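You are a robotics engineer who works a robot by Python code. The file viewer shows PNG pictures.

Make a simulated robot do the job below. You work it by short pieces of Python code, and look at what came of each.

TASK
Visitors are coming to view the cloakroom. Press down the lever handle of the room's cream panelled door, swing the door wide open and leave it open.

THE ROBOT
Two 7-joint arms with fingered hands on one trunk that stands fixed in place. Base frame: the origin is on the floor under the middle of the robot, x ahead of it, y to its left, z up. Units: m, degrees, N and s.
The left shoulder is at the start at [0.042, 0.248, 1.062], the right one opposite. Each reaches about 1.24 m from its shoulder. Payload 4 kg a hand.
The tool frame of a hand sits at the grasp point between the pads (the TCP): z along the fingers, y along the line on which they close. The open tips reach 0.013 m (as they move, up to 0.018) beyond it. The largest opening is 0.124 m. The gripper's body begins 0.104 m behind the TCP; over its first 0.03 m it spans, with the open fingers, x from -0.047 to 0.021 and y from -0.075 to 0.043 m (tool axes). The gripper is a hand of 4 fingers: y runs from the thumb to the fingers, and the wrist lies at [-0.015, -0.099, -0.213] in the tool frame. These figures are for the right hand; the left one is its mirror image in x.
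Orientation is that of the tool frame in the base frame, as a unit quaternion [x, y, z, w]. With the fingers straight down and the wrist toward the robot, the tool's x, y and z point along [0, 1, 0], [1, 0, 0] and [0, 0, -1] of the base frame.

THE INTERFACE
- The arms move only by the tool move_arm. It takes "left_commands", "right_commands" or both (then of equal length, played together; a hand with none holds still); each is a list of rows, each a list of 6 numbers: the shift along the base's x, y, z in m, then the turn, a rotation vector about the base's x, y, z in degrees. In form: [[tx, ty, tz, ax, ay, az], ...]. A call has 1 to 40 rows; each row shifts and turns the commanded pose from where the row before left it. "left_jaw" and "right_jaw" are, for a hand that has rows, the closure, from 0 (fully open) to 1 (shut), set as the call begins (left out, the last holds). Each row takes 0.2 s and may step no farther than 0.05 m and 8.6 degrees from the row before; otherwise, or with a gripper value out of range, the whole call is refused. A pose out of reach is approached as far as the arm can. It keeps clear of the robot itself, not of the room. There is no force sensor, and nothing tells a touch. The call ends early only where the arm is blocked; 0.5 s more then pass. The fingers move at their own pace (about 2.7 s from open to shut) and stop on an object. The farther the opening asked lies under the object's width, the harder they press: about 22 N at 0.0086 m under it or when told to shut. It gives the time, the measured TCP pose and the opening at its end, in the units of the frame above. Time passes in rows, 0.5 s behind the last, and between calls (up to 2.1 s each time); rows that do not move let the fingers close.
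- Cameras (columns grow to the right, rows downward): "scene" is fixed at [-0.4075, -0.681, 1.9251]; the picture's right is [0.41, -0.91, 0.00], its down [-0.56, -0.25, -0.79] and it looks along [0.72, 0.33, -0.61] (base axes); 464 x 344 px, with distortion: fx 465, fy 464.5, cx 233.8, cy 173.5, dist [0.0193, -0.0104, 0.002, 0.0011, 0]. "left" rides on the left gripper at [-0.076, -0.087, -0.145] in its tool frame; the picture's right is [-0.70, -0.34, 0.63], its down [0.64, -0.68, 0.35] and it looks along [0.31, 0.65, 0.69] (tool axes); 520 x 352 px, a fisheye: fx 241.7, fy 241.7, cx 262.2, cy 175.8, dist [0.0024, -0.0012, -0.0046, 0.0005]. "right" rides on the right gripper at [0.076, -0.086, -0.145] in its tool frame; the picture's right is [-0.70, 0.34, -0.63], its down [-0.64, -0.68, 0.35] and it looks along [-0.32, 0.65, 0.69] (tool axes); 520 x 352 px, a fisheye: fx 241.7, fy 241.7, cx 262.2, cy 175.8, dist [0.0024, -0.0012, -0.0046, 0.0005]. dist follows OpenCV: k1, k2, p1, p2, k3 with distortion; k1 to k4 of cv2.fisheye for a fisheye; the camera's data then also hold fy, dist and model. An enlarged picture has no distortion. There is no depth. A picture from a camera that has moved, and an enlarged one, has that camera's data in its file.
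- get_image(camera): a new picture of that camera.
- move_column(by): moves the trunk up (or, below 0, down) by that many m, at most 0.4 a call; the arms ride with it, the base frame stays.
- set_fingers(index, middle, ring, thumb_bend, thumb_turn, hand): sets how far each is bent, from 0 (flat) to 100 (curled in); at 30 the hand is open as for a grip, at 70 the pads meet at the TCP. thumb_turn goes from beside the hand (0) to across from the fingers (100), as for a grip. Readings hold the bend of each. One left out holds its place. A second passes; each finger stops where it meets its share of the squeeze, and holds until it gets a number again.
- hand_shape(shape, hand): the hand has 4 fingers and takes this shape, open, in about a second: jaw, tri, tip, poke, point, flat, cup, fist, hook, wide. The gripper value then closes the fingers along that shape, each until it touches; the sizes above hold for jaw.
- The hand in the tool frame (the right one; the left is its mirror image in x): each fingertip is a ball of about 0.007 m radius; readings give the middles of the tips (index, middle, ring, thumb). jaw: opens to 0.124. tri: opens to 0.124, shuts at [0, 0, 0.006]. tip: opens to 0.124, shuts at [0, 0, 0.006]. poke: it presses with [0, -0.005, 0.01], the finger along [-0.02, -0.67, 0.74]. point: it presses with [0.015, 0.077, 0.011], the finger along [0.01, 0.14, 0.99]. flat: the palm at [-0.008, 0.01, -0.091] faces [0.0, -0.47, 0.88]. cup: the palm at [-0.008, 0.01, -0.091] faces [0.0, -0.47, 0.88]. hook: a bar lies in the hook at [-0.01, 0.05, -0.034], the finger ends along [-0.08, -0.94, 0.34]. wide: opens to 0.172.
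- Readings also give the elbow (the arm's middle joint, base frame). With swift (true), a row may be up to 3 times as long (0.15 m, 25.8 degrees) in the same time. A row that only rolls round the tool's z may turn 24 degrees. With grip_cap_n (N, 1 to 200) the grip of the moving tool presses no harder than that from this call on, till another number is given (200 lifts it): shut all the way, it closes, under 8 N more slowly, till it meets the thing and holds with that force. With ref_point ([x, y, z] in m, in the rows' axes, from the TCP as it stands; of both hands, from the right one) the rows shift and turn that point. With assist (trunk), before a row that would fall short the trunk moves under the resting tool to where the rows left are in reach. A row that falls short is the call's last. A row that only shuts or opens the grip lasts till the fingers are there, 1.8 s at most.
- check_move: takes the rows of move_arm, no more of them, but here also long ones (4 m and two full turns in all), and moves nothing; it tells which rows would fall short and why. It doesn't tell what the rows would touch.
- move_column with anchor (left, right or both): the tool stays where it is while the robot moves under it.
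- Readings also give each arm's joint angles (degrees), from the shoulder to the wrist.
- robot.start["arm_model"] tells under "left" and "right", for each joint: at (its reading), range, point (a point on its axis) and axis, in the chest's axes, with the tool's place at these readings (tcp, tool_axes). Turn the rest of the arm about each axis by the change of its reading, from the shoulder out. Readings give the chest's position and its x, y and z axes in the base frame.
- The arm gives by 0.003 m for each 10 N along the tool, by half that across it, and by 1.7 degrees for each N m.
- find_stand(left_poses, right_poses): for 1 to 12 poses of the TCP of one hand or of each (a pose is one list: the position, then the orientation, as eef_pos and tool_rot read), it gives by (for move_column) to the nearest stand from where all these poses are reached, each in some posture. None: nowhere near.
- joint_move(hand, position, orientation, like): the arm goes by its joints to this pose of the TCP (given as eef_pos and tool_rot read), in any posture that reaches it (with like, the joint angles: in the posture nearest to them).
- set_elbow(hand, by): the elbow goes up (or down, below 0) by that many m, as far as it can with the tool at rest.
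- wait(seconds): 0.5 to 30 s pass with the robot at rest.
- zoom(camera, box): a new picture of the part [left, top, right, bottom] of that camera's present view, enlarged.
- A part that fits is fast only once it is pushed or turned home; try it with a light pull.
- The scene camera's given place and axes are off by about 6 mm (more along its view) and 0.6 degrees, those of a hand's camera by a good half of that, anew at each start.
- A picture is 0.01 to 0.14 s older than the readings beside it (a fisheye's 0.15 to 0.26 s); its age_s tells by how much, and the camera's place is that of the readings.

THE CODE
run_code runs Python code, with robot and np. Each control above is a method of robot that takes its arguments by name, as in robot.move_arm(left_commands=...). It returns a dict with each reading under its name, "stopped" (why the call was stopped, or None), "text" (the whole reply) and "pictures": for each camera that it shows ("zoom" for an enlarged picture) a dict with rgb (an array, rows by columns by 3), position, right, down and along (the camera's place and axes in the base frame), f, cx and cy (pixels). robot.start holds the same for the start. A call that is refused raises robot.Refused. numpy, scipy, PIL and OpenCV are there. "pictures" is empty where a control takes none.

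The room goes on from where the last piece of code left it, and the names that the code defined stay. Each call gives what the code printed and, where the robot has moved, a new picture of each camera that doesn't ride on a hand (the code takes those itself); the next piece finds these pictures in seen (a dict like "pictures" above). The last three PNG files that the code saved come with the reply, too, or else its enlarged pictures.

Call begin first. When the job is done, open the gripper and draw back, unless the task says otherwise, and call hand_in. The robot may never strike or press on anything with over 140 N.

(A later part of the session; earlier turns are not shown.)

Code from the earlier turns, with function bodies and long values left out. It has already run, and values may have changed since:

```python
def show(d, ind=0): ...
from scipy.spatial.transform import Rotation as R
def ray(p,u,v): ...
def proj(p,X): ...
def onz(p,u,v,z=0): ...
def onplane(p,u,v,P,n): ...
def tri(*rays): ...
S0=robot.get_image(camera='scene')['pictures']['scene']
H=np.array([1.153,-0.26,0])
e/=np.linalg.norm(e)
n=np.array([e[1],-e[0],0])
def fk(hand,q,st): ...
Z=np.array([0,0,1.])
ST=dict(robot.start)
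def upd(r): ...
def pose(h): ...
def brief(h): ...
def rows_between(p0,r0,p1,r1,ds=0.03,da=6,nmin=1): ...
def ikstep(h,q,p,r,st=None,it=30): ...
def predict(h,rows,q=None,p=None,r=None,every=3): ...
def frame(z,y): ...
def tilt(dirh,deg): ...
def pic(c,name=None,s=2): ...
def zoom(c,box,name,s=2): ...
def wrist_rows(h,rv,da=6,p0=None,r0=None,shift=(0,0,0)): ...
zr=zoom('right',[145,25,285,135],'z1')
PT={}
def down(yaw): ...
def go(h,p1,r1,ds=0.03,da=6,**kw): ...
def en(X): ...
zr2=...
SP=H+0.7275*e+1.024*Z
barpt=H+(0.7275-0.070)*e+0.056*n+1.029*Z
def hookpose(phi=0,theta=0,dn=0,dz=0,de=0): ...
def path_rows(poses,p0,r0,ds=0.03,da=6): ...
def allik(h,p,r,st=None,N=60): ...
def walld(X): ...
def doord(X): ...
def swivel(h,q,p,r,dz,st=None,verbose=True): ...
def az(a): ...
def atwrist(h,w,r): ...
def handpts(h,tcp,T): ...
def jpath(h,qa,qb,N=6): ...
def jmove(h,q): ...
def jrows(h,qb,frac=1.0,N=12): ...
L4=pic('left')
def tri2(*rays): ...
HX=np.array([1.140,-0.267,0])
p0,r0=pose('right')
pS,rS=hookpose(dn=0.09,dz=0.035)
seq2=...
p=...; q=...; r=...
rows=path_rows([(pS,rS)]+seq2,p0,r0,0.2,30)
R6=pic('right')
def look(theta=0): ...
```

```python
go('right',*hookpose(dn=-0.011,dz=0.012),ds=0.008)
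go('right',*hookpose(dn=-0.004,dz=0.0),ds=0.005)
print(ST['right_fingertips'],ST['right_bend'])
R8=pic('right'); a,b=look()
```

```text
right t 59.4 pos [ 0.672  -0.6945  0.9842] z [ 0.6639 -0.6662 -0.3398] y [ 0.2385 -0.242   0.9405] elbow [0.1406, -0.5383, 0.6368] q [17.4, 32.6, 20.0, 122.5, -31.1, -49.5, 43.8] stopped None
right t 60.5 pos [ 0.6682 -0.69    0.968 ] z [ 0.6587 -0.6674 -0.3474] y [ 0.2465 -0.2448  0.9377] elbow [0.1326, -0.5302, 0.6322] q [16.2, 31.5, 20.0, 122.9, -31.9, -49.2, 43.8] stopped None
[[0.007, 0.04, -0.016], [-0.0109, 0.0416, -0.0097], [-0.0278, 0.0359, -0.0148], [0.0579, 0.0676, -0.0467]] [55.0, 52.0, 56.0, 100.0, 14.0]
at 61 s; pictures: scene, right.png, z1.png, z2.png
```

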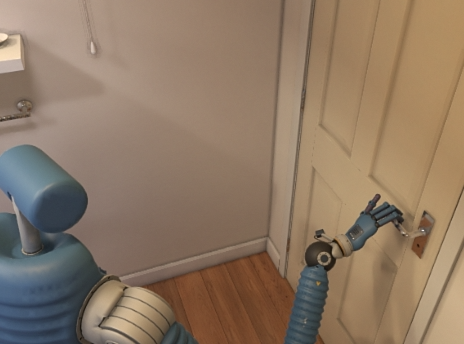

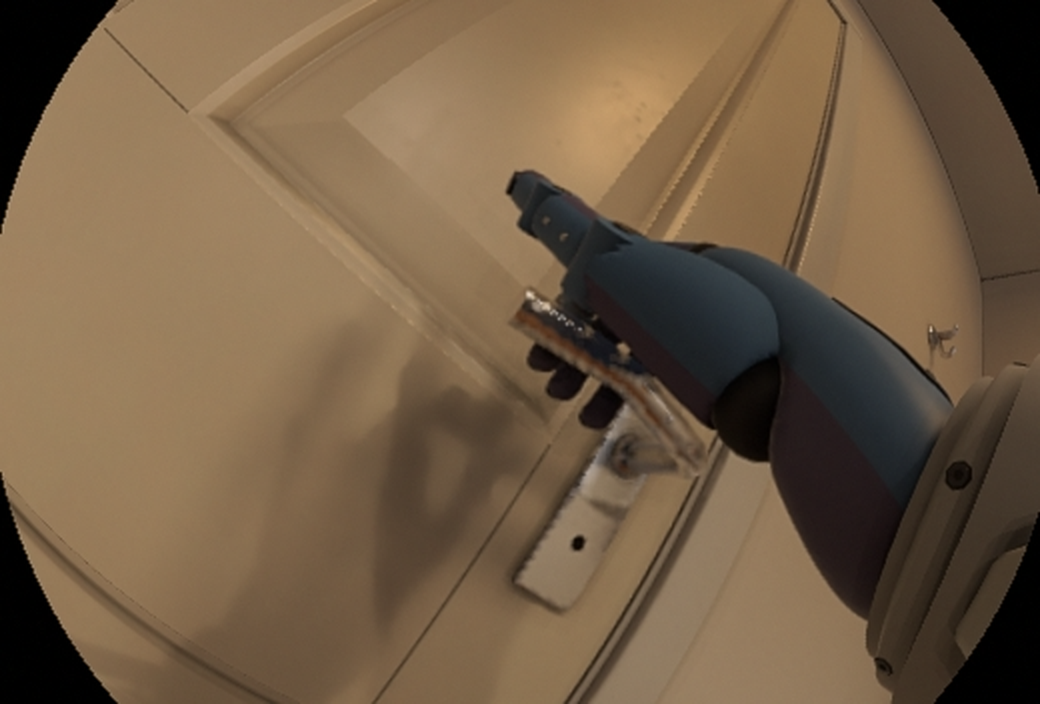

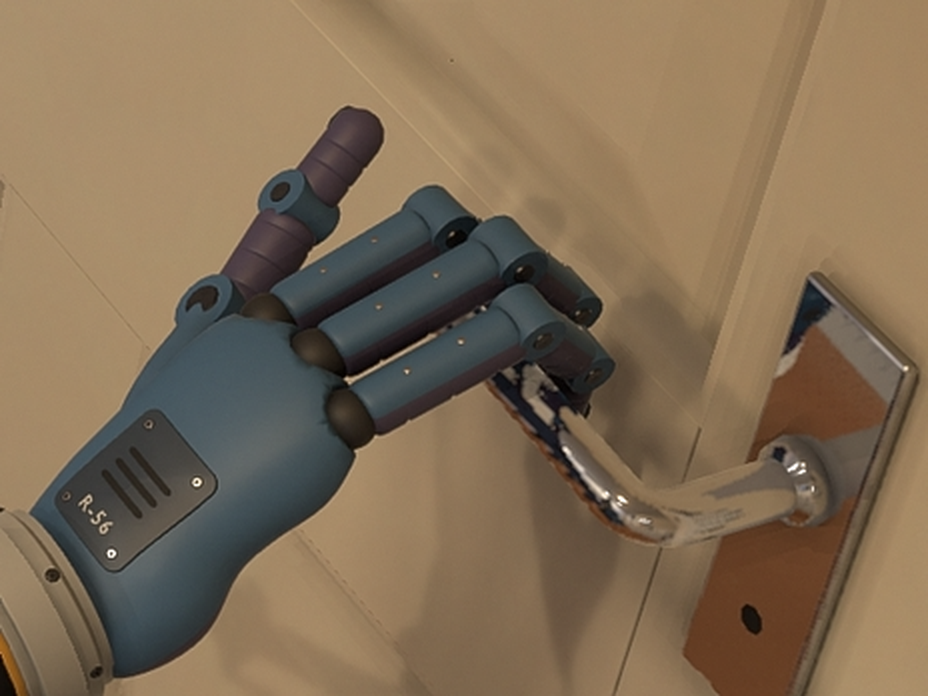

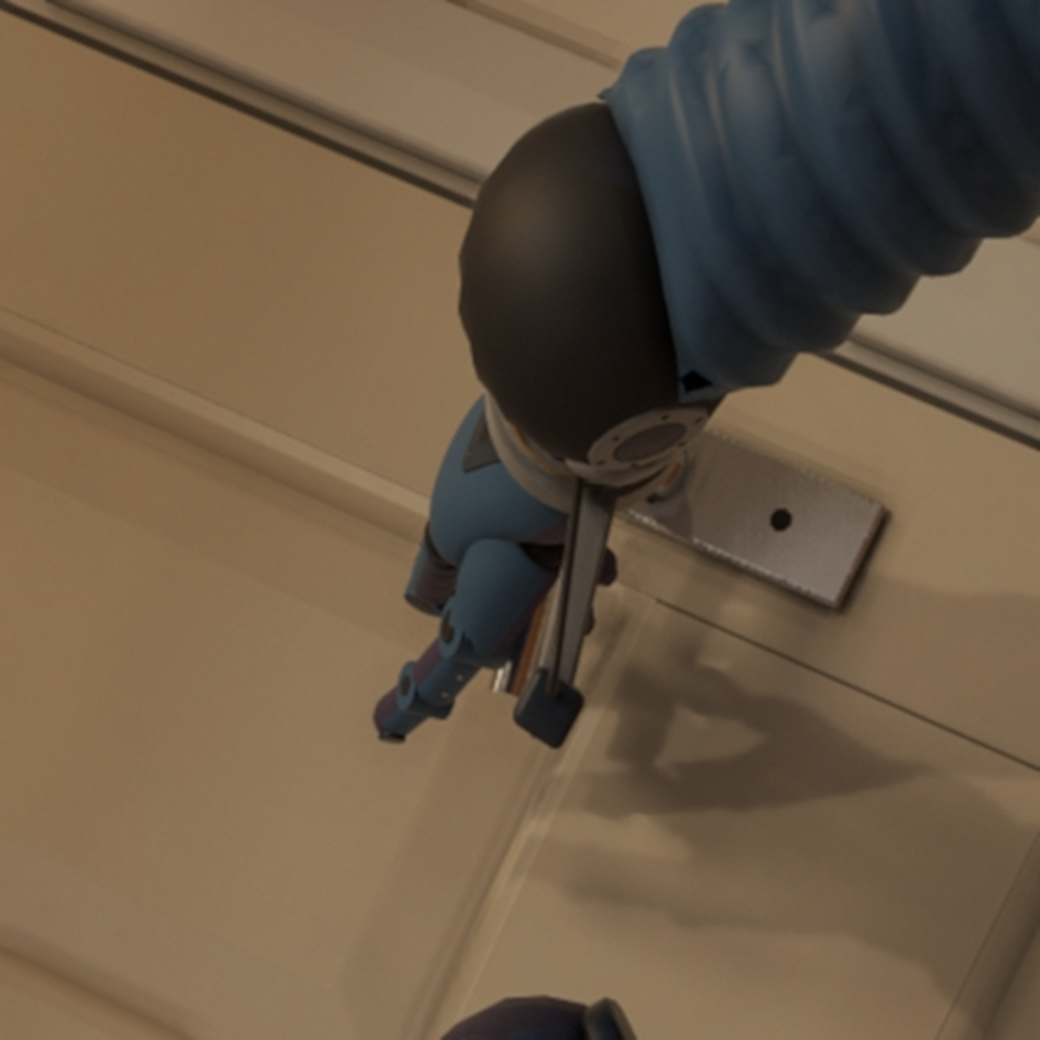

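```python
CMD=[*hookpose(dn=-0.004)]
def run(poses,ds=0.01,da=3,h='right',**kw):
    global CMD
    rows=path_rows(poses,CMD[0],CMD[1],ds,da); assert len(rows)<=40,len(rows)
    r=upd(robot.move_arm(**{h+'_commands':rows},**kw)); CMD=[np.array(poses[-1][0]),poses[-1][1]]; brief(h)
    p,rr=pose(h); print(' err mm',((p-CMD[0])*1000).round(1),'rot',(rr*CMD[1].inv()).as_rotvec(degrees=True).round(1),'bend',ST[h+'_bend'])
    return r
def leverang(p,u,v,nn=0.051,theta=0):
    Rd=R.from_rotvec(-Z*np.radians(theta)); 
    X=onplane(p,u,v,HX+Rd.apply(H+nn*n-HX),Rd.apply(n)); X=HX+Rd.inv().apply(X-HX); d=X-SP
    return np.degrees(np.arctan2(-d[2],-d@e)), np.hypot(d[2],d@e)
run([hookpose(a,dn=-0.007) for a in [0,5,10,15,20]])
R9=pic('right'); a,b=look()
```

```text
right t 62.8 pos [ 0.6537 -0.7077  0.9449] z [ 0.5734 -0.7509 -0.3277] y [ 0.4718 -0.0244  0.8814] elbow [0.0726, -0.5995, 0.6761] q [7.9, 40.7, 19.6, 122.7, -29.1, -48.2, 35.1] stopped None
 err mm [ 0.7  0.6 -1.4] rot [ 0.3  0.2 -0.4] bend [57.0, 52.0, 56.0, 100.0, 14.0]
at 63 s; pictures: scene, right.png, z1.png, z2.png
```

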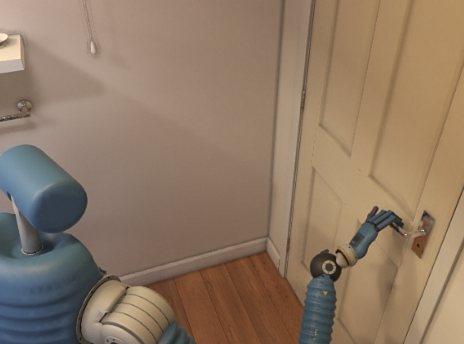

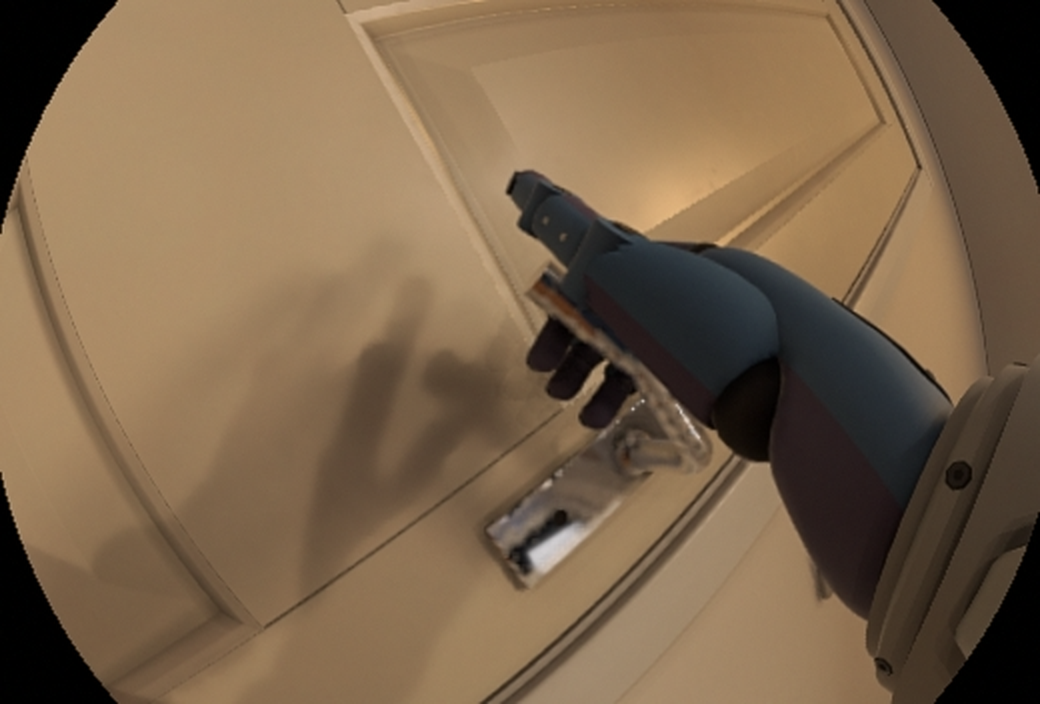

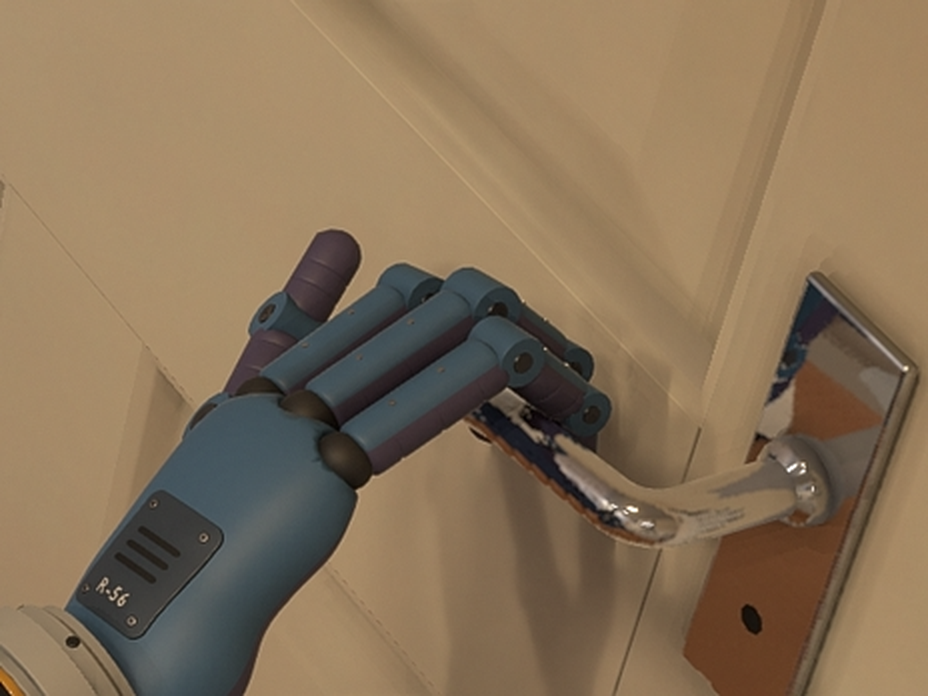

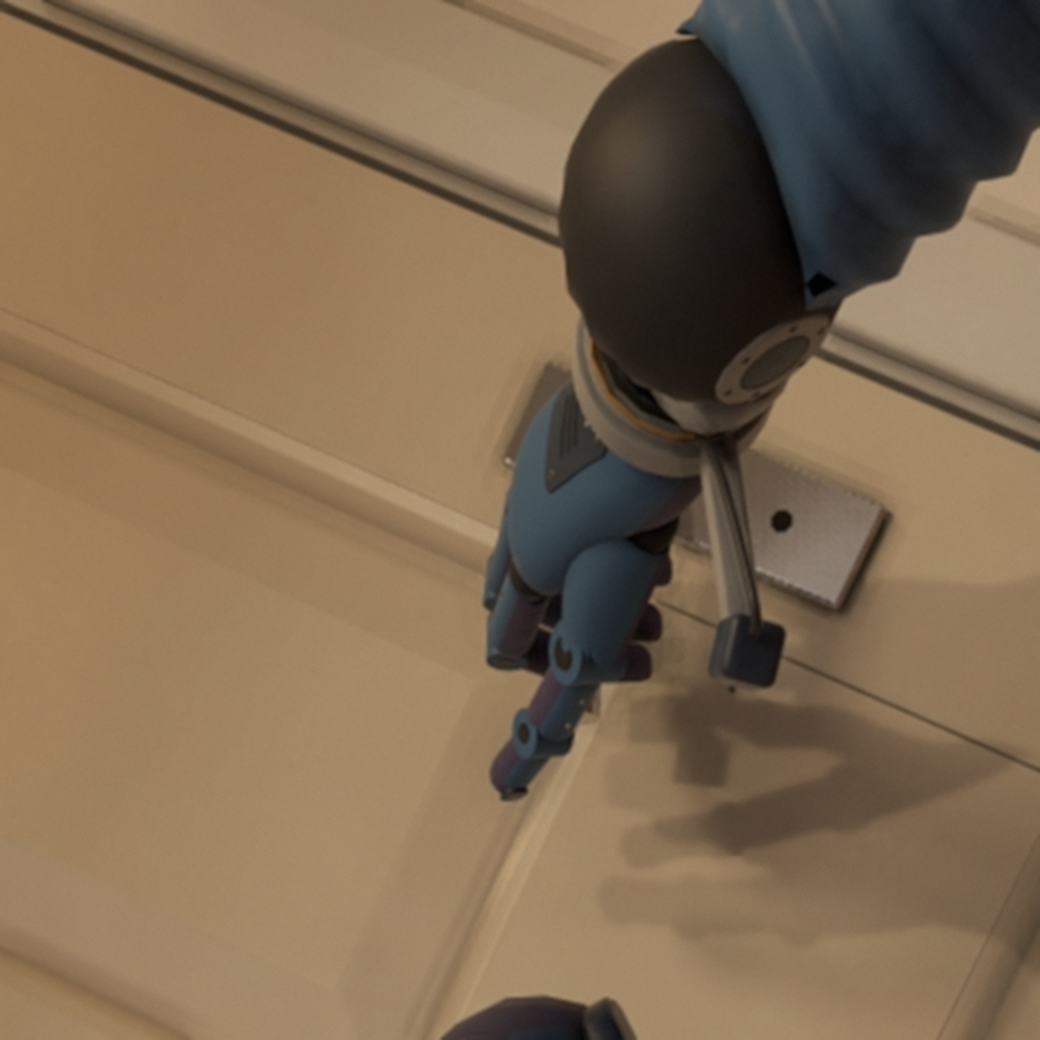

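```python
print('before',leverang(R8,522/2,305/2),'at20',leverang(R9,540/2,281/2))
run([hookpose(a,dn=-0.007) for a in [25,30,35]])
R10=pic('right'); zt=zoom('right',[250,115,370,250],'z2'); c=proj(S0,barpt); a=zoom('scene',[c[0]-45,c[1]-25,c[0]+45,c[1]+45],'z1')
```

```text
before (np.float64(4.570064606201967), np.float64(0.11373540818619238)) at20 (np.float64(18.48792264175549), np.float64(0.11395856933530865))
right t 64.6 pos [ 0.638  -0.7235  0.9304] z [ 0.5169 -0.8058 -0.2891] y [0.6264 0.1258 0.7693] elbow [0.0261, -0.6393, 0.7192] q [0.8, 47.4, 20.9, 123.0, -26.3, -47.3, 28.1] stopped None
 err mm [ 0.6  0.4 -3.8] rot [ 0.5  0.2 -0.4] bend [58.0, 52.0, 56.0, 100.0, 14.0]
at 65 s; pictures: scene, right.png, z2.png, z1.png
```

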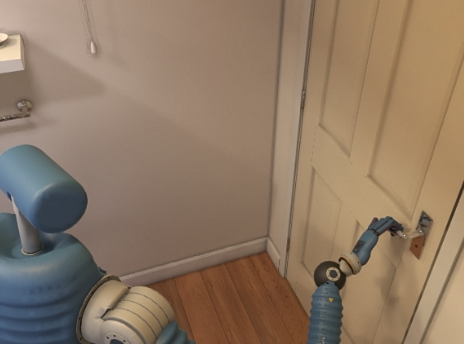

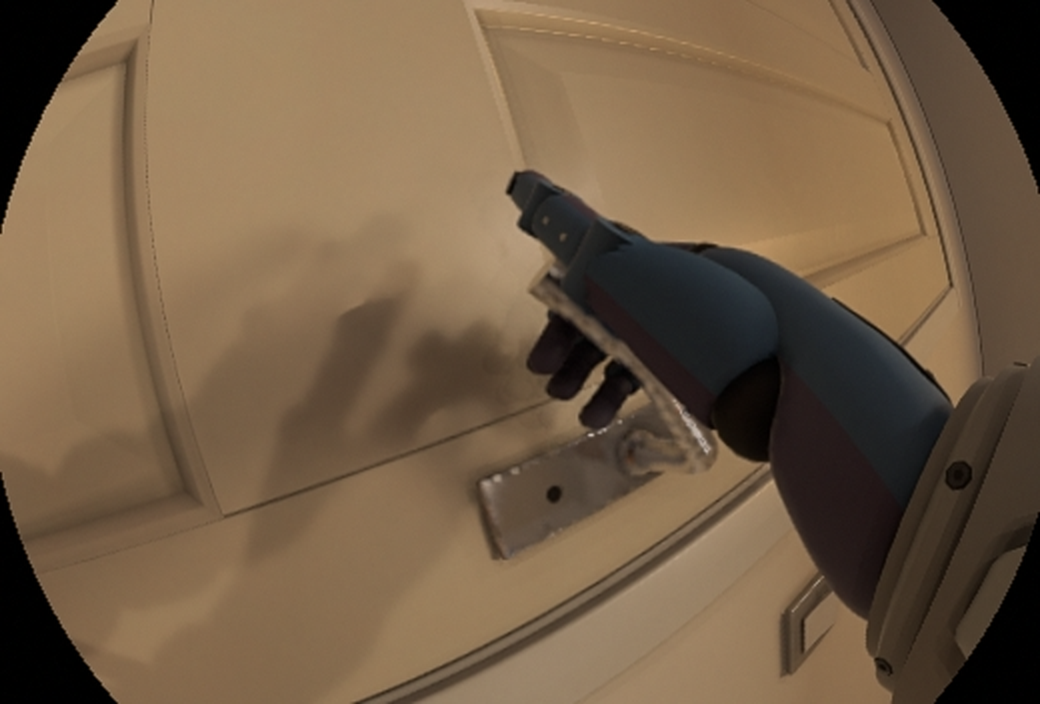

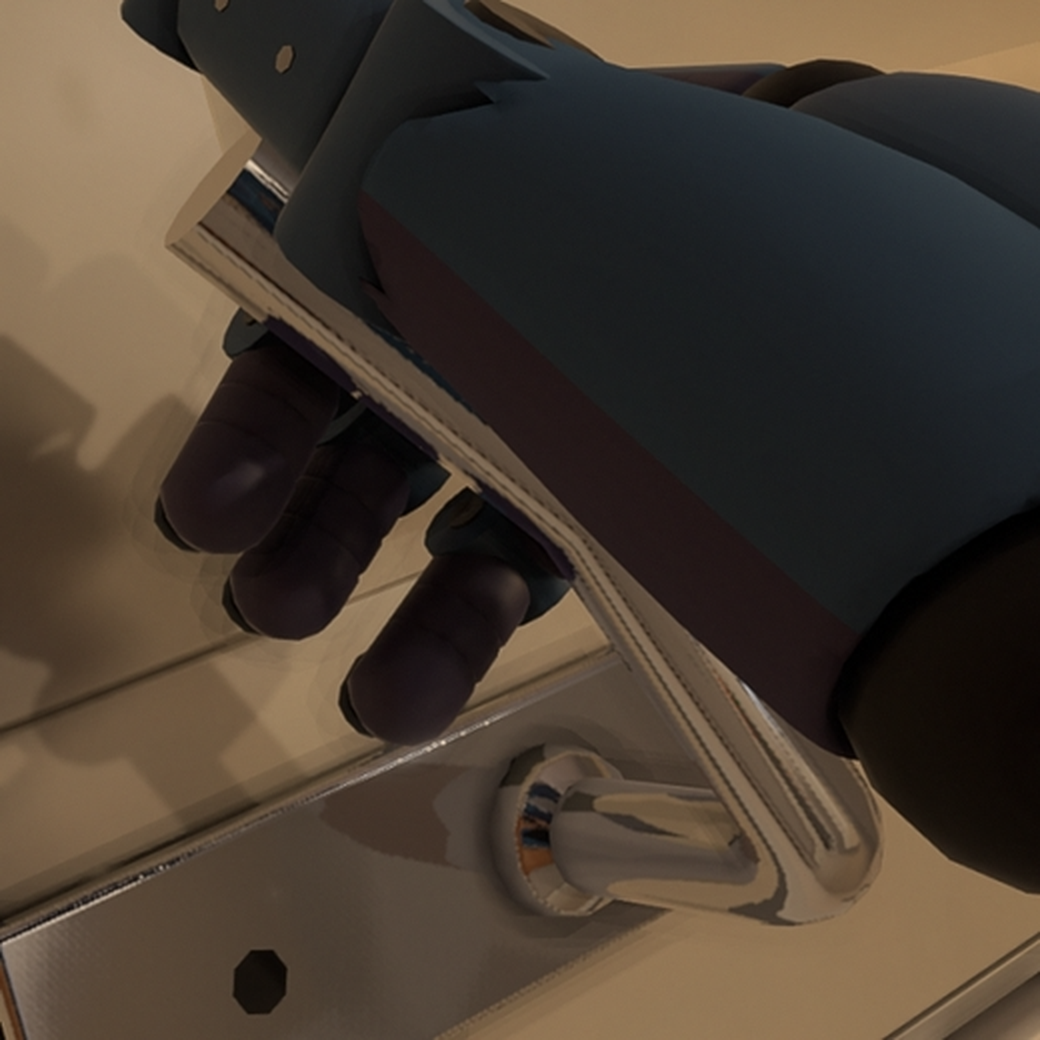

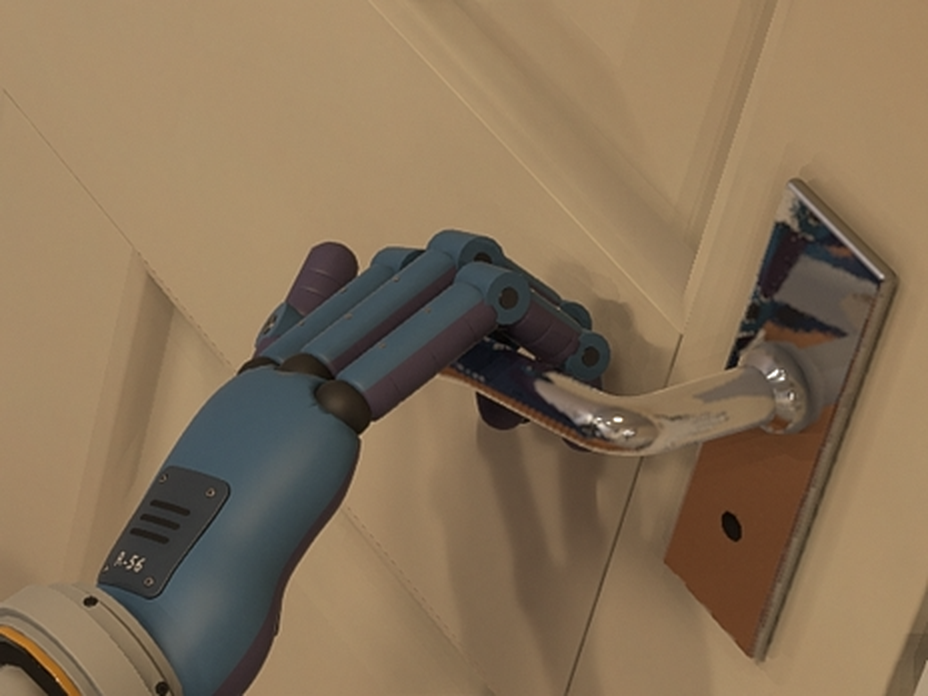

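```python
print('at35',leverang(R10,541/2,279/2,nn=0.056))
run([hookpose(37,t,dn=-0.007) for t in [0,0.4,0.8,1.2]])
R11=pic('right'); c=proj(S0,barpt); a=zoom('scene',[c[0]-45,c[1]-25,c[0]+45,c[1]+45],'z1')
```

```text
at35 (np.float64(34.70593596948015), np.float64(0.11657652428183901))
right t 66.1 pos [ 0.6247 -0.7149  0.9314] z [ 0.4993 -0.8216 -0.2751] y [0.644  0.1395 0.7522] elbow [0.019, -0.6428, 0.7212] q [-0.8, 48.0, 21.0, 124.9, -27.2, -49.4, 27.0] stopped None
 err mm [-0.9  0.5 -1.6] rot [ 0.2 -0.1 -0. ] bend [57.0, 52.0, 56.0, 100.0, 14.0]
at 66 s; pictures: scene, right.png, z1.png
```

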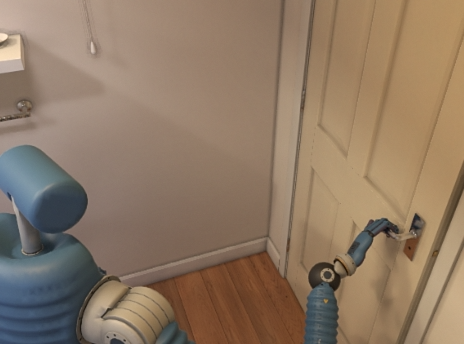

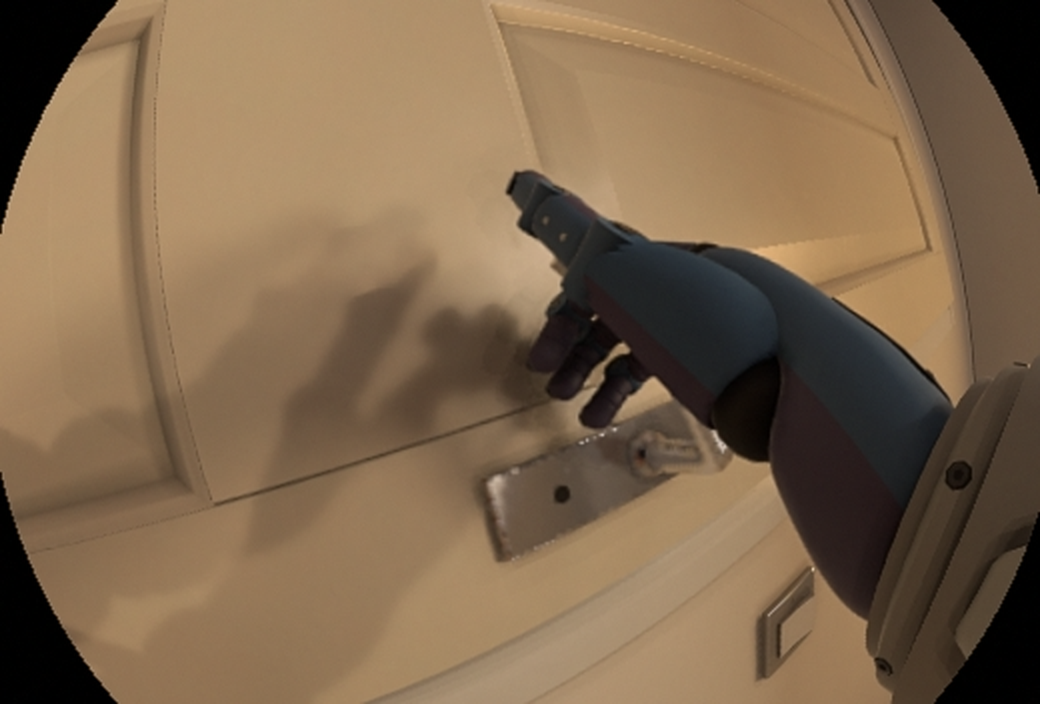

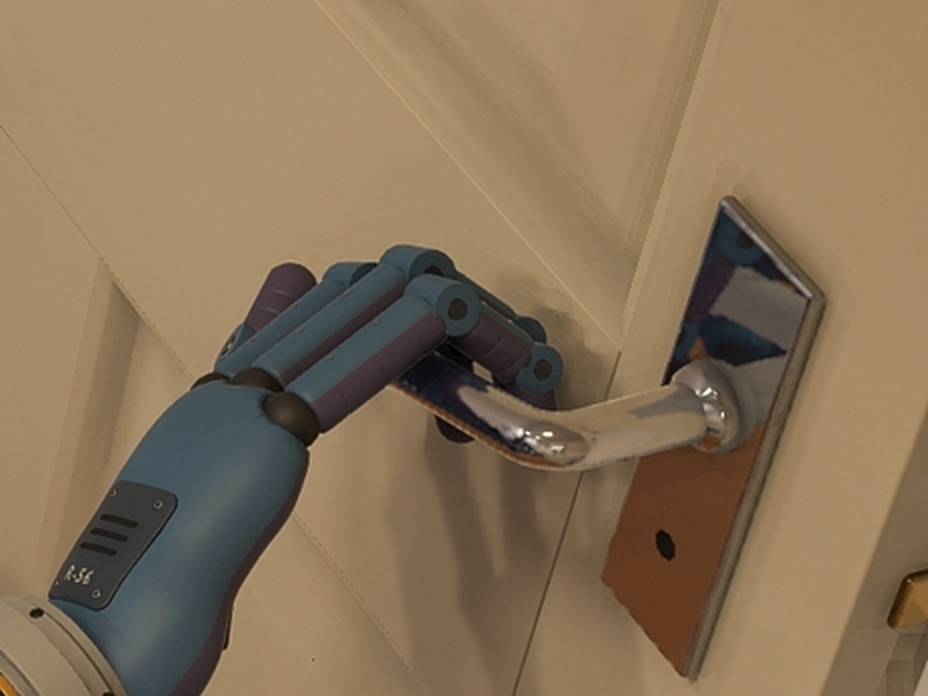

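```python
def ease(a,b,N): 
    s=np.linspace(0,1,N+1)[1:]; return a+(b-a)*(1-np.cos(np.pi*s))/2
run([hookpose(37,t,dn=-0.007) for t in ease(1.2,7,16)],ds=0.03)
run([hookpose(a,7,dn=-0.007) for a in ease(37,6,16)],ds=0.03,da=6)
R12=pic('right'); a,b=look(7)
```

```text
right t 69.8 pos [ 0.5823 -0.6605  0.9314] z [ 0.4121 -0.8685 -0.2754] y [0.6574 0.0741 0.7499] elbow [0.0179, -0.6152, 0.6927] q [-0.2, 44.0, 17.3, 132.9, -32.7, -60.7, 22.9] stopped None
 err mm [-0.7  0.6 -1.6] rot [ 0.1  0.1 -0.1] bend [57.0, 52.0, 56.0, 100.0, 14.0]
right t 73.3 pos [ 0.6167 -0.6353  0.9611] z [ 0.5464 -0.7642 -0.3428] y [ 0.2899 -0.2114  0.9334] elbow [0.1067, -0.519, 0.6229] q [12.8, 30.2, 15.1, 131.1, -41.4, -59.8, 40.1] stopped None
 err mm [ 0.3 -0.1 -1.2] rot [ 0.1  0.2 -0. ] bend [57.0, 52.0, 56.0, 100.0, 14.0]
at 73 s; pictures: scene, right.png, z1.png, z2.png
```

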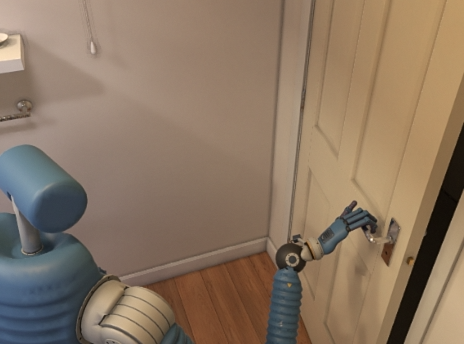

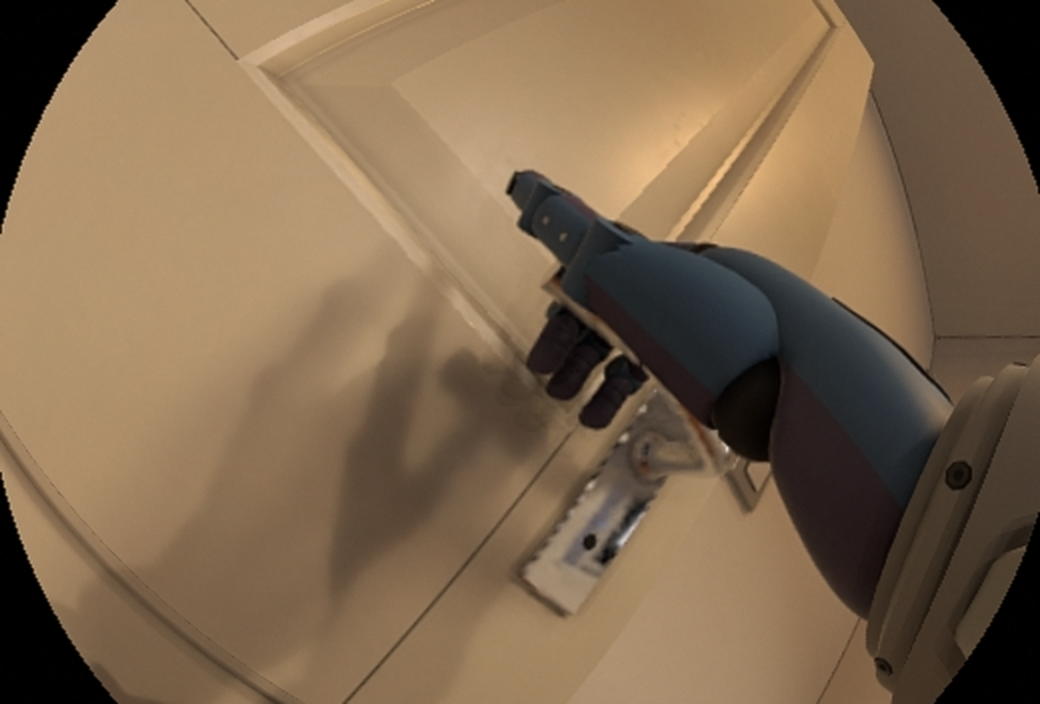

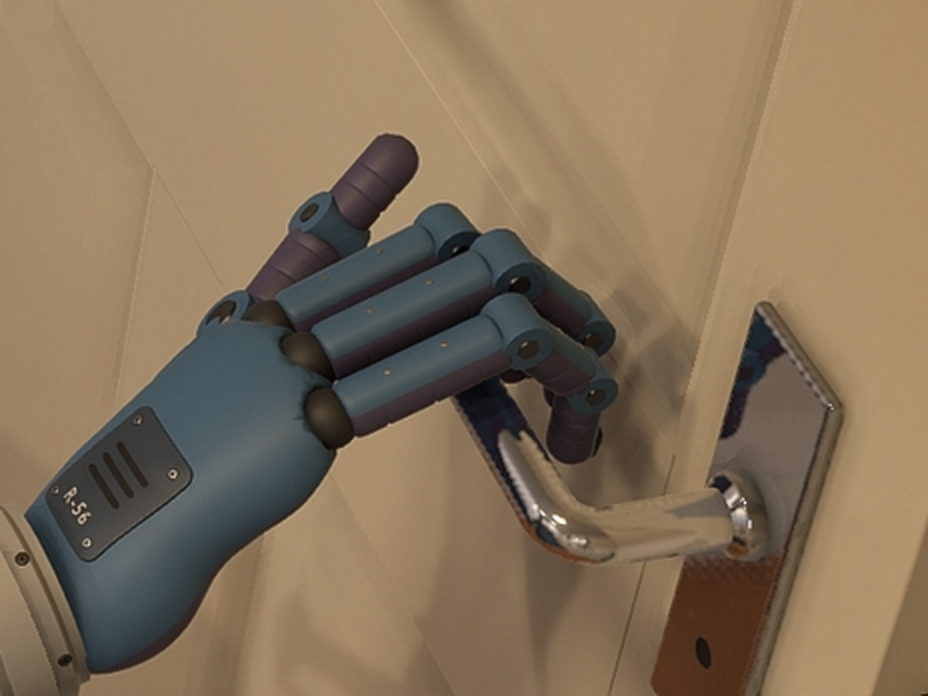

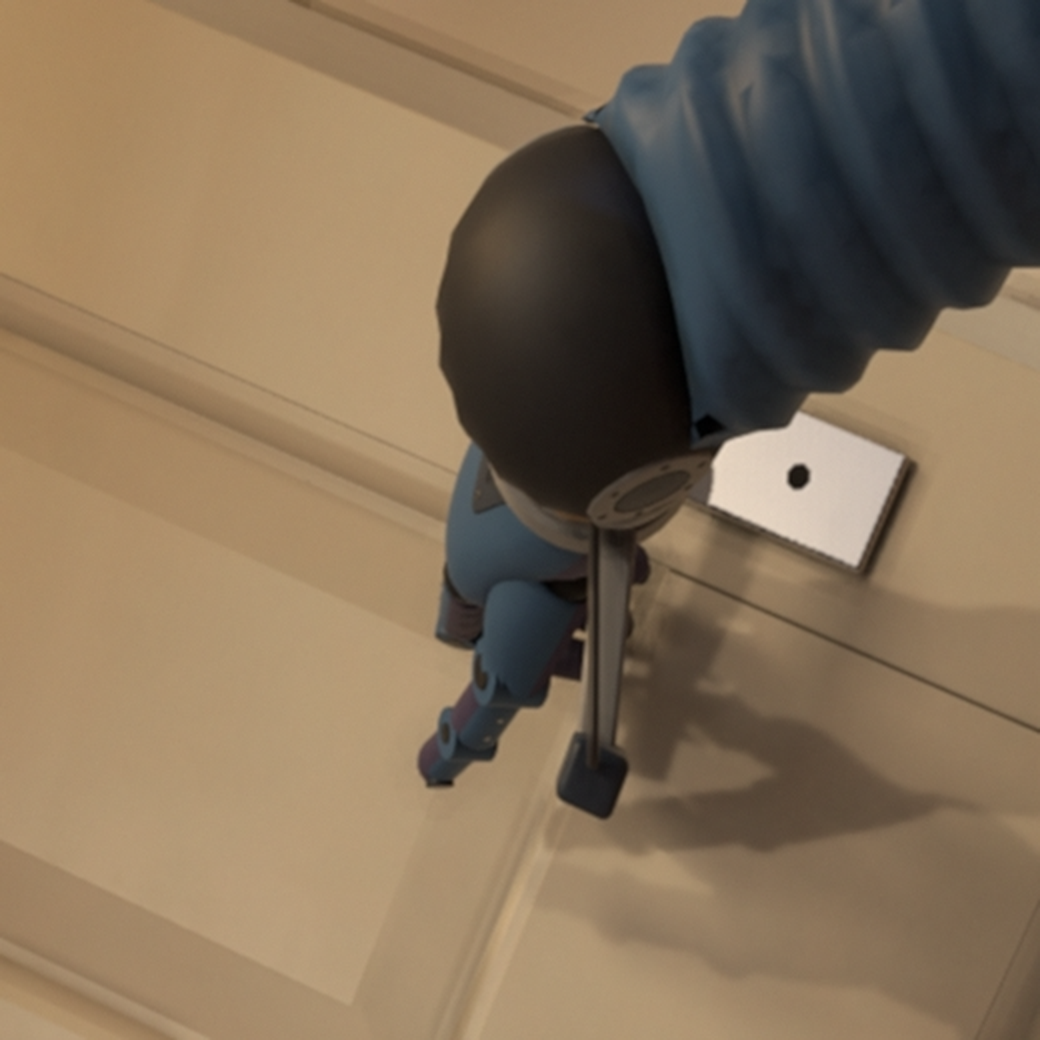

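```python
def dframe(theta):
    Rd=R.from_rotvec(-Z*np.radians(theta)); return Rd.apply(e),Rd.apply(n)
def boxd(X,lo,hi): return np.linalg.norm(np.maximum(np.maximum(lo-X,X-hi),0),axis=-1)
def door_dist(X,theta):
    ee,nn=dframe(theta); Y=np.c_[(X-HX)@ee,(X-HX)@nn,X[:,2]]
    d=boxd(Y,np.array([0,-0.05,0]),np.array([0.78,-0.007,2.0]))
    d2=boxd(Y,np.array([0.595,-0.12,1.01]),np.array([0.725,0.062,1.04]))
    return np.minimum(d,d2)
def clear(h,q,theta):
    P,t,T,_=fk(h,q,ST); s=1 if h=='right' else -1
    fore=np.linspace(P[3],P[5],12); up=np.linspace(P[1],P[3],10)
    cam=t+T@np.array([0.076*s,-0.086,-0.145]); palm=np.linspace(P[5],t+T@np.array([-0.01*s,0.025,-0.09]),5)
    fing=t+np.array([[0,0,0.005],[0.06*s,0.07,-0.045],[-0.035*s,0.07,-0.04],[0.015*s,0.08,-0.04]])@T.T
    allp=np.vstack([fore,cam[None],fing])
    return 'fore %.2f cam %.2f palm %.2f fing %.2f | wall %.2f doorwall %.2f emax %.2f'%(door_dist(fore,theta).min()-0.05,door_dist(cam[None],theta).min()-0.02,door_dist(palm,theta).min()-0.04,door_dist(fing,theta).min()-0.01,walld(allp).min(),doord(allp).min(),((allp-H)@e).max())
def sim(seq,q=None,p=None,r=None,h='right',sub=2):
    if q is None: q=ST[h+'_joint angles']; p,r=pose(h)
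    for nm,(p1,r1),th in seq:
        rows=rows_between(p,r,np.array(p1),r1,0.02,4,nmin=sub); marks=set(int(round(len(rows)*(k+1)/sub))-1 for k in range(sub))
        for i,w in enumerate(rows):
            p=p+np.array(w[:3]); r=R.from_rotvec(w[3:],degrees=True)*r; q,er=ikstep(h,q,p,r)
            if i in marks:
                P=fk(h,q,ST)[0]; print(nm,q.round(0),'el',P[3].round(2),'wr',P[5].round(2),'e%.3f'%er,clear(h,q,th))
    return q,p,r
def shake(A,pitch=0): 
    z=az(A)*np.cos(np.radians(pitch))+Z*np.sin(np.radians(pitch)); return frame(z,az(A-90))
def pushpose(theta,off=0,A=None,rad=0.62,zz=0.87):
    ee,nn=dframe(theta)
    if A is None: A=np.interp(theta,[25,50,90],[85,70,35])
    return HX+rad*ee-(0.05+0.012+off)*nn+zz*Z, shake(A)
TH=27
seq=[('pull',hookpose(6,17,dn=-0.007),17),('pull',hookpose(6,TH,dn=-0.007),TH),('U0',hookpose(0,TH,dn=-0.012,dz=0.045),TH),('U1',hookpose(0,TH,dn=0.06,dz=0.045),TH),
('U2',atwrist('right',[0.38,-0.14,0.84],tilt(az(-72),70)),TH),
('U3',atwrist('right',[0.26,-0.25,0.70],down(-80)),TH),
('U4',atwrist('right',[0.22,-0.62,0.80],down(-80)),TH),
('U5',atwrist('right',[0.25,-0.70,0.86],frame(az(20)*0.7-Z*0.7,az(-70))),TH),
('U6',pushpose(TH,0.10,A=60,rad=0.66),TH),
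('U7',pushpose(TH,0.02),TH)]+[('P%d'%t,pushpose(t),t) for t in [35,45,55,65,75,85,90]]
q,p,r=sim(seq)
```

```text
pull [ 14.  26.  10. 135. -50. -66.  37.] el [ 0.12 -0.48  0.6 ] wr [ 0.45 -0.4   0.94] e0.000 fore 0.11 cam 0.10 palm -0.04 fing -0.01 | wall 0.73 doorwall 0.16 emax 0.89
pull [ 15.  21.   4. 138. -60. -72.  34.] el [ 0.13 -0.44  0.59] wr [ 0.44 -0.34  0.94] e0.000 fore 0.16 cam 0.14 palm 0.00 fing -0.01 | wall 0.71 doorwall 0.22 emax 0.85
pull [ 17.  17.  -3. 140. -71. -77.  31.] el [ 0.15 -0.39  0.57] wr [ 0.43 -0.28  0.94] e0.000 fore 0.11 cam 0.10 palm -0.04 fing -0.01 | wall 0.67 doorwall 0.26 emax 0.81
pull [ 19.  12. -10. 140. -83. -81.  28.] el [ 0.16 -0.35  0.57] wr [ 0.43 -0.22  0.94] e0.000 fore 0.16 cam 0.14 palm 0.00 fing -0.01 | wall 0.64 doorwall 0.31 emax 0.76
U0 [ 23.  11. -10. 140. -82. -81.  27.] el [ 0.2  -0.34  0.58] wr [ 0.44 -0.22  0.98] e0.000 fore 0.15 cam 0.12 palm 0.00 fing 0.00 | wall 0.63 doorwall 0.30 emax 0.73
U0 [ 26.  11.  -9. 140. -81. -81.  27.] el [ 0.22 -0.34  0.58] wr [ 0.44 -0.22  1.  ] e0.000 fore 0.15 cam 0.12 palm 0.01 fing -0.01 | wall 0.63 doorwall 0.30 emax 0.71
U1 [ 26.   8. -14. 141. -86. -83.  25.] el [ 0.23 -0.31  0.58] wr [ 0.43 -0.18  1.  ] e0.000 fore 0.18 cam 0.15 palm 0.04 fing -0.01 | wall 0.62 doorwall 0.34 emax 0.70
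U1 [ 26.   6. -18. 142. -91. -84.  24.] el [ 0.23 -0.29  0.58] wr [ 0.42 -0.15  1.  ] e0.000 fore 0.22 cam 0.19 palm 0.07 fing 0.02 | wall 0.60 doorwall 0.37 emax 0.68
U2 [ 12.  -3. -18. 142. -87. -95.  34.] el [ 0.11 -0.21  0.55] wr [ 0.39 -0.13  0.93] e0.000 fore 0.26 cam 0.25 palm 0.11 fing 0.09 | wall 0.60 doorwall 0.38 emax 0.70
U2 [  -0.  -10.  -12.  139.  -69. -100.   47.] el [-0.01 -0.15  0.55] wr [ 0.38 -0.14  0.84] e0.000 fore 0.29 cam 0.31 palm 0.16 fing 0.12 | wall 0.61 doorwall 0.40 emax 0.75
U3 [-12. -10.  -4. 141. -57. -96.  55.] el [-0.11 -0.15  0.57] wr [ 0.33 -0.19  0.78] e0.000 fore 0.28 cam 0.28 palm 0.15 fing 0.11 | wall 0.68 doorwall 0.43 emax 0.82
U3 [-24. -11.   6. 139. -40. -89.  63.] el [-0.2  -0.15  0.61] wr [ 0.26 -0.25  0.7 ] e0.000 fore 0.25 cam 0.25 palm 0.14 fing 0.10 | wall 0.77 doorwall 0.45 emax 0.89
U4 [-21.   2.  29. 139. -15. -93.  54.] el [-0.19 -0.28  0.59] wr [ 0.24 -0.43  0.75] e0.000 fore 0.13 cam 0.08 palm 0.10 fing 0.07 | wall 0.91 doorwall 0.34 emax 0.97
U4 [-19.  15.  49. 130.   5. -92.  46.] el [-0.17 -0.41  0.61] wr [ 0.22 -0.62  0.8 ] e0.000 fore 0.15 cam 0.10 palm 0.16 fing 0.22 | wall 1.06 doorwall 0.22 emax 1.04
U5 [-10.  16.  55. 128.  22. -85.  46.] el [-0.1  -0.42  0.59] wr [ 0.23 -0.66  0.85] e0.000 fore 0.16 cam 0.10 palm 0.17 fing 0.18 | wall 1.06 doorwall 0.16 emax 1.00
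U5 [ -1.  16.  58. 123.  36. -76.  46.] el [-0.02 -0.42  0.58] wr [ 0.25 -0.7   0.86] e0.000 fore 0.17 cam 0.11 palm 0.17 fing 0.18 | wall 1.05 doorwall 0.10 emax 0.95
U6 [  7.  19.  58. 117.  66. -78.  42.] el [ 0.05 -0.44  0.58] wr [ 0.29 -0.74  0.87] e0.000 fore 0.17 cam 0.12 palm 0.16 fing 0.13 | wall 0.96 doorwall 0.08 emax 0.95
U6 [ 18.  18.  55. 109.  85. -80.  39.] el [ 0.14 -0.43  0.59] wr [ 0.37 -0.76  0.85] e0.000 fore 0.10 cam 0.12 palm 0.15 fing 0.10 | wall 0.88 doorwall 0.07 emax 0.91
U7 [ 19.  19.  50. 106.  92. -86.  38.] el [ 0.15 -0.44  0.59] wr [ 0.41 -0.75  0.85] e0.000 fore 0.08 cam 0.10 palm 0.12 fing 0.06 | wall 0.84 doorwall 0.10 emax 0.87
U7 [ 21.  20.  45. 104.  97. -91.  37.] el [ 0.17 -0.45  0.6 ] wr [ 0.45 -0.74  0.85] e0.000 fore 0.05 cam 0.07 palm 0.08 fing 0.02 | wall 0.79 doorwall 0.13 emax 0.83
P35 [ 18.  15.  45. 112.  94. -88.  39.] el [ 0.14 -0.41  0.58] wr [ 0.43 -0.68  0.85] e0.000 fore 0.08 cam 0.10 palm 0.12 fing 0.05 | wall 0.77 doorwall 0.17 emax 0.82
P35 [ 15.  10.  44. 120.  90. -86.  42.] el [ 0.12 -0.37  0.56] wr [ 0.4  -0.62  0.85] e0.000 fore 0.06 cam 0.06 palm 0.07 fing -0.00 | wall 0.75 doorwall 0.22 emax 0.81
P45 [ 12.   5.  42. 127.  85. -83.  44.] el [ 0.1  -0.32  0.55] wr [ 0.38 -0.56  0.85] e0.000 fore 0.12 cam 0.11 palm 0.12 fing 0.05 | wall 0.73 doorwall 0.26 emax 0.79
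P45 [ 10.   0.  39. 134.  79. -80.  46.] el [ 0.08 -0.27  0.54] wr [ 0.36 -0.5   0.85] e0.000 fore 0.09 cam 0.07 palm 0.07 fing -0.00 | wall 0.70 doorwall 0.31 emax 0.77
P55 [  8.  -6.  34. 139.  70. -77.  46.] el [ 0.06 -0.21  0.54] wr [ 0.35 -0.44  0.85] e0.000 fore 0.16 cam 0.12 palm 0.12 fing 0.05 | wall 0.66 doorwall 0.35 emax 0.74
P55 [  5. -13.  28. 143.  60. -73.  46.] el [ 0.04 -0.15  0.55] wr [ 0.34 -0.37  0.85] e0.000 fore 0.12 cam 0.07 palm 0.07 fing -0.00 | wall 0.62 doorwall 0.39 emax 0.71
P65 [  3. -21.  20. 144.  49. -69.  44.] el [ 0.03 -0.08  0.57] wr [ 0.35 -0.3   0.85] e0.017 fore 0.19 cam 0.12 palm 0.11 fing 0.05 | wall 0.57 doorwall 0.42 emax 0.67
P65 [ -2. -23.   9. 144.  36. -60.  46.] el [-0.01 -0.05  0.58] wr [ 0.35 -0.23  0.84] e0.026 fore 0.14 cam 0.08 palm 0.06 fing -0.01 | wall 0.53 doorwall 0.45 emax 0.68
P75 [ -4. -23.  -3. 144.  21. -50.  52.] el [-0.03 -0.04  0.59] wr [ 0.35 -0.17  0.85] e0.004 fore 0.20 cam 0.12 palm 0.12 fing 0.05 | wall 0.49 doorwall 0.48 emax 0.69
P75 [ -5. -23. -13. 141.   4. -43.  62.] el [-0.04 -0.03  0.59] wr [ 0.36 -0.1   0.85] e0.000 fore 0.15 cam 0.07 palm 0.07 fing -0.00 | wall 0.44 doorwall 0.50 emax 0.69
P85 [ -3. -23. -21. 136. -15. -38.  76.] el [-0.03 -0.03  0.59] wr [ 0.38 -0.04  0.85] e0.000 fore 0.20 cam 0.13 palm 0.12 fing 0.05 | wall 0.39 doorwall 0.52 emax 0.67
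P85 [ -0. -23. -26. 129. -36. -37.  94.] el [ 0.   -0.03  0.59] wr [0.4  0.03 0.85] e0.000 fore 0.15 cam 0.07 palm 0.07 fing -0.00 | wall 0.33 doorwall 0.54 emax 0.65
P90 [  3. -23. -29. 124. -47. -39. 105.] el [ 0.03 -0.03  0.59] wr [0.42 0.07 0.85] e0.000 fore 0.17 cam 0.09 palm 0.08 fing 0.02 | wall 0.30 doorwall 0.55 emax 0.63
P90 [  5. -23. -30. 122. -53. -40. 110.] el [ 0.04 -0.03  0.59] wr [0.43 0.09 0.85] e0.000 fore 0.16 cam 0.08 palm 0.06 fing -0.00 | wall 0.28 doorwall 0.55 emax 0.62
at 73 s; pictures: none, as the robot has not moved
```

```python
poses=[hookpose(6,t,dn=-0.007) for t in ease(7,27,38)]
t=robot.check_move(right_commands=path_rows(poses,*CMD,0.03,6))['text']; print(t)
if t.startswith('every'):
    run(poses,ds=0.03,da=6)
    print(clear('right',ST['right_joint angles'],27))
    R13=pic('right'); L5=pic('left'); S2=pic('scene')
```

```text
every row is in reach
right fingertips at the last pose, as now bent (base frame): [[0.532, -0.428, 1.002], [0.518, -0.442, 1.005], [0.499, -0.44, 1.003], [0.579, -0.394, 1.035]]
right t 81.7 pos [ 0.5221 -0.4347  0.9617] z [ 0.2496 -0.9076 -0.3375] y [ 0.1999 -0.2928  0.9351] elbow [0.1653, -0.3471, 0.5625] q [19.0, 11.7, -10.5, 140.3, -83.1, -81.1, 27.6] stopped None
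 err mm [ 0.  -0.8 -0.6] rot [-0.2  0.2 -0.2] bend [57.0, 52.0, 56.0, 100.0, 14.0]
fore 0.17 cam 0.14 palm 0.01 fing -0.00 | wall 0.64 doorwall 0.31 emax 0.76
at 82 s; pictures: scene, right.png, left.png, scene.png
```

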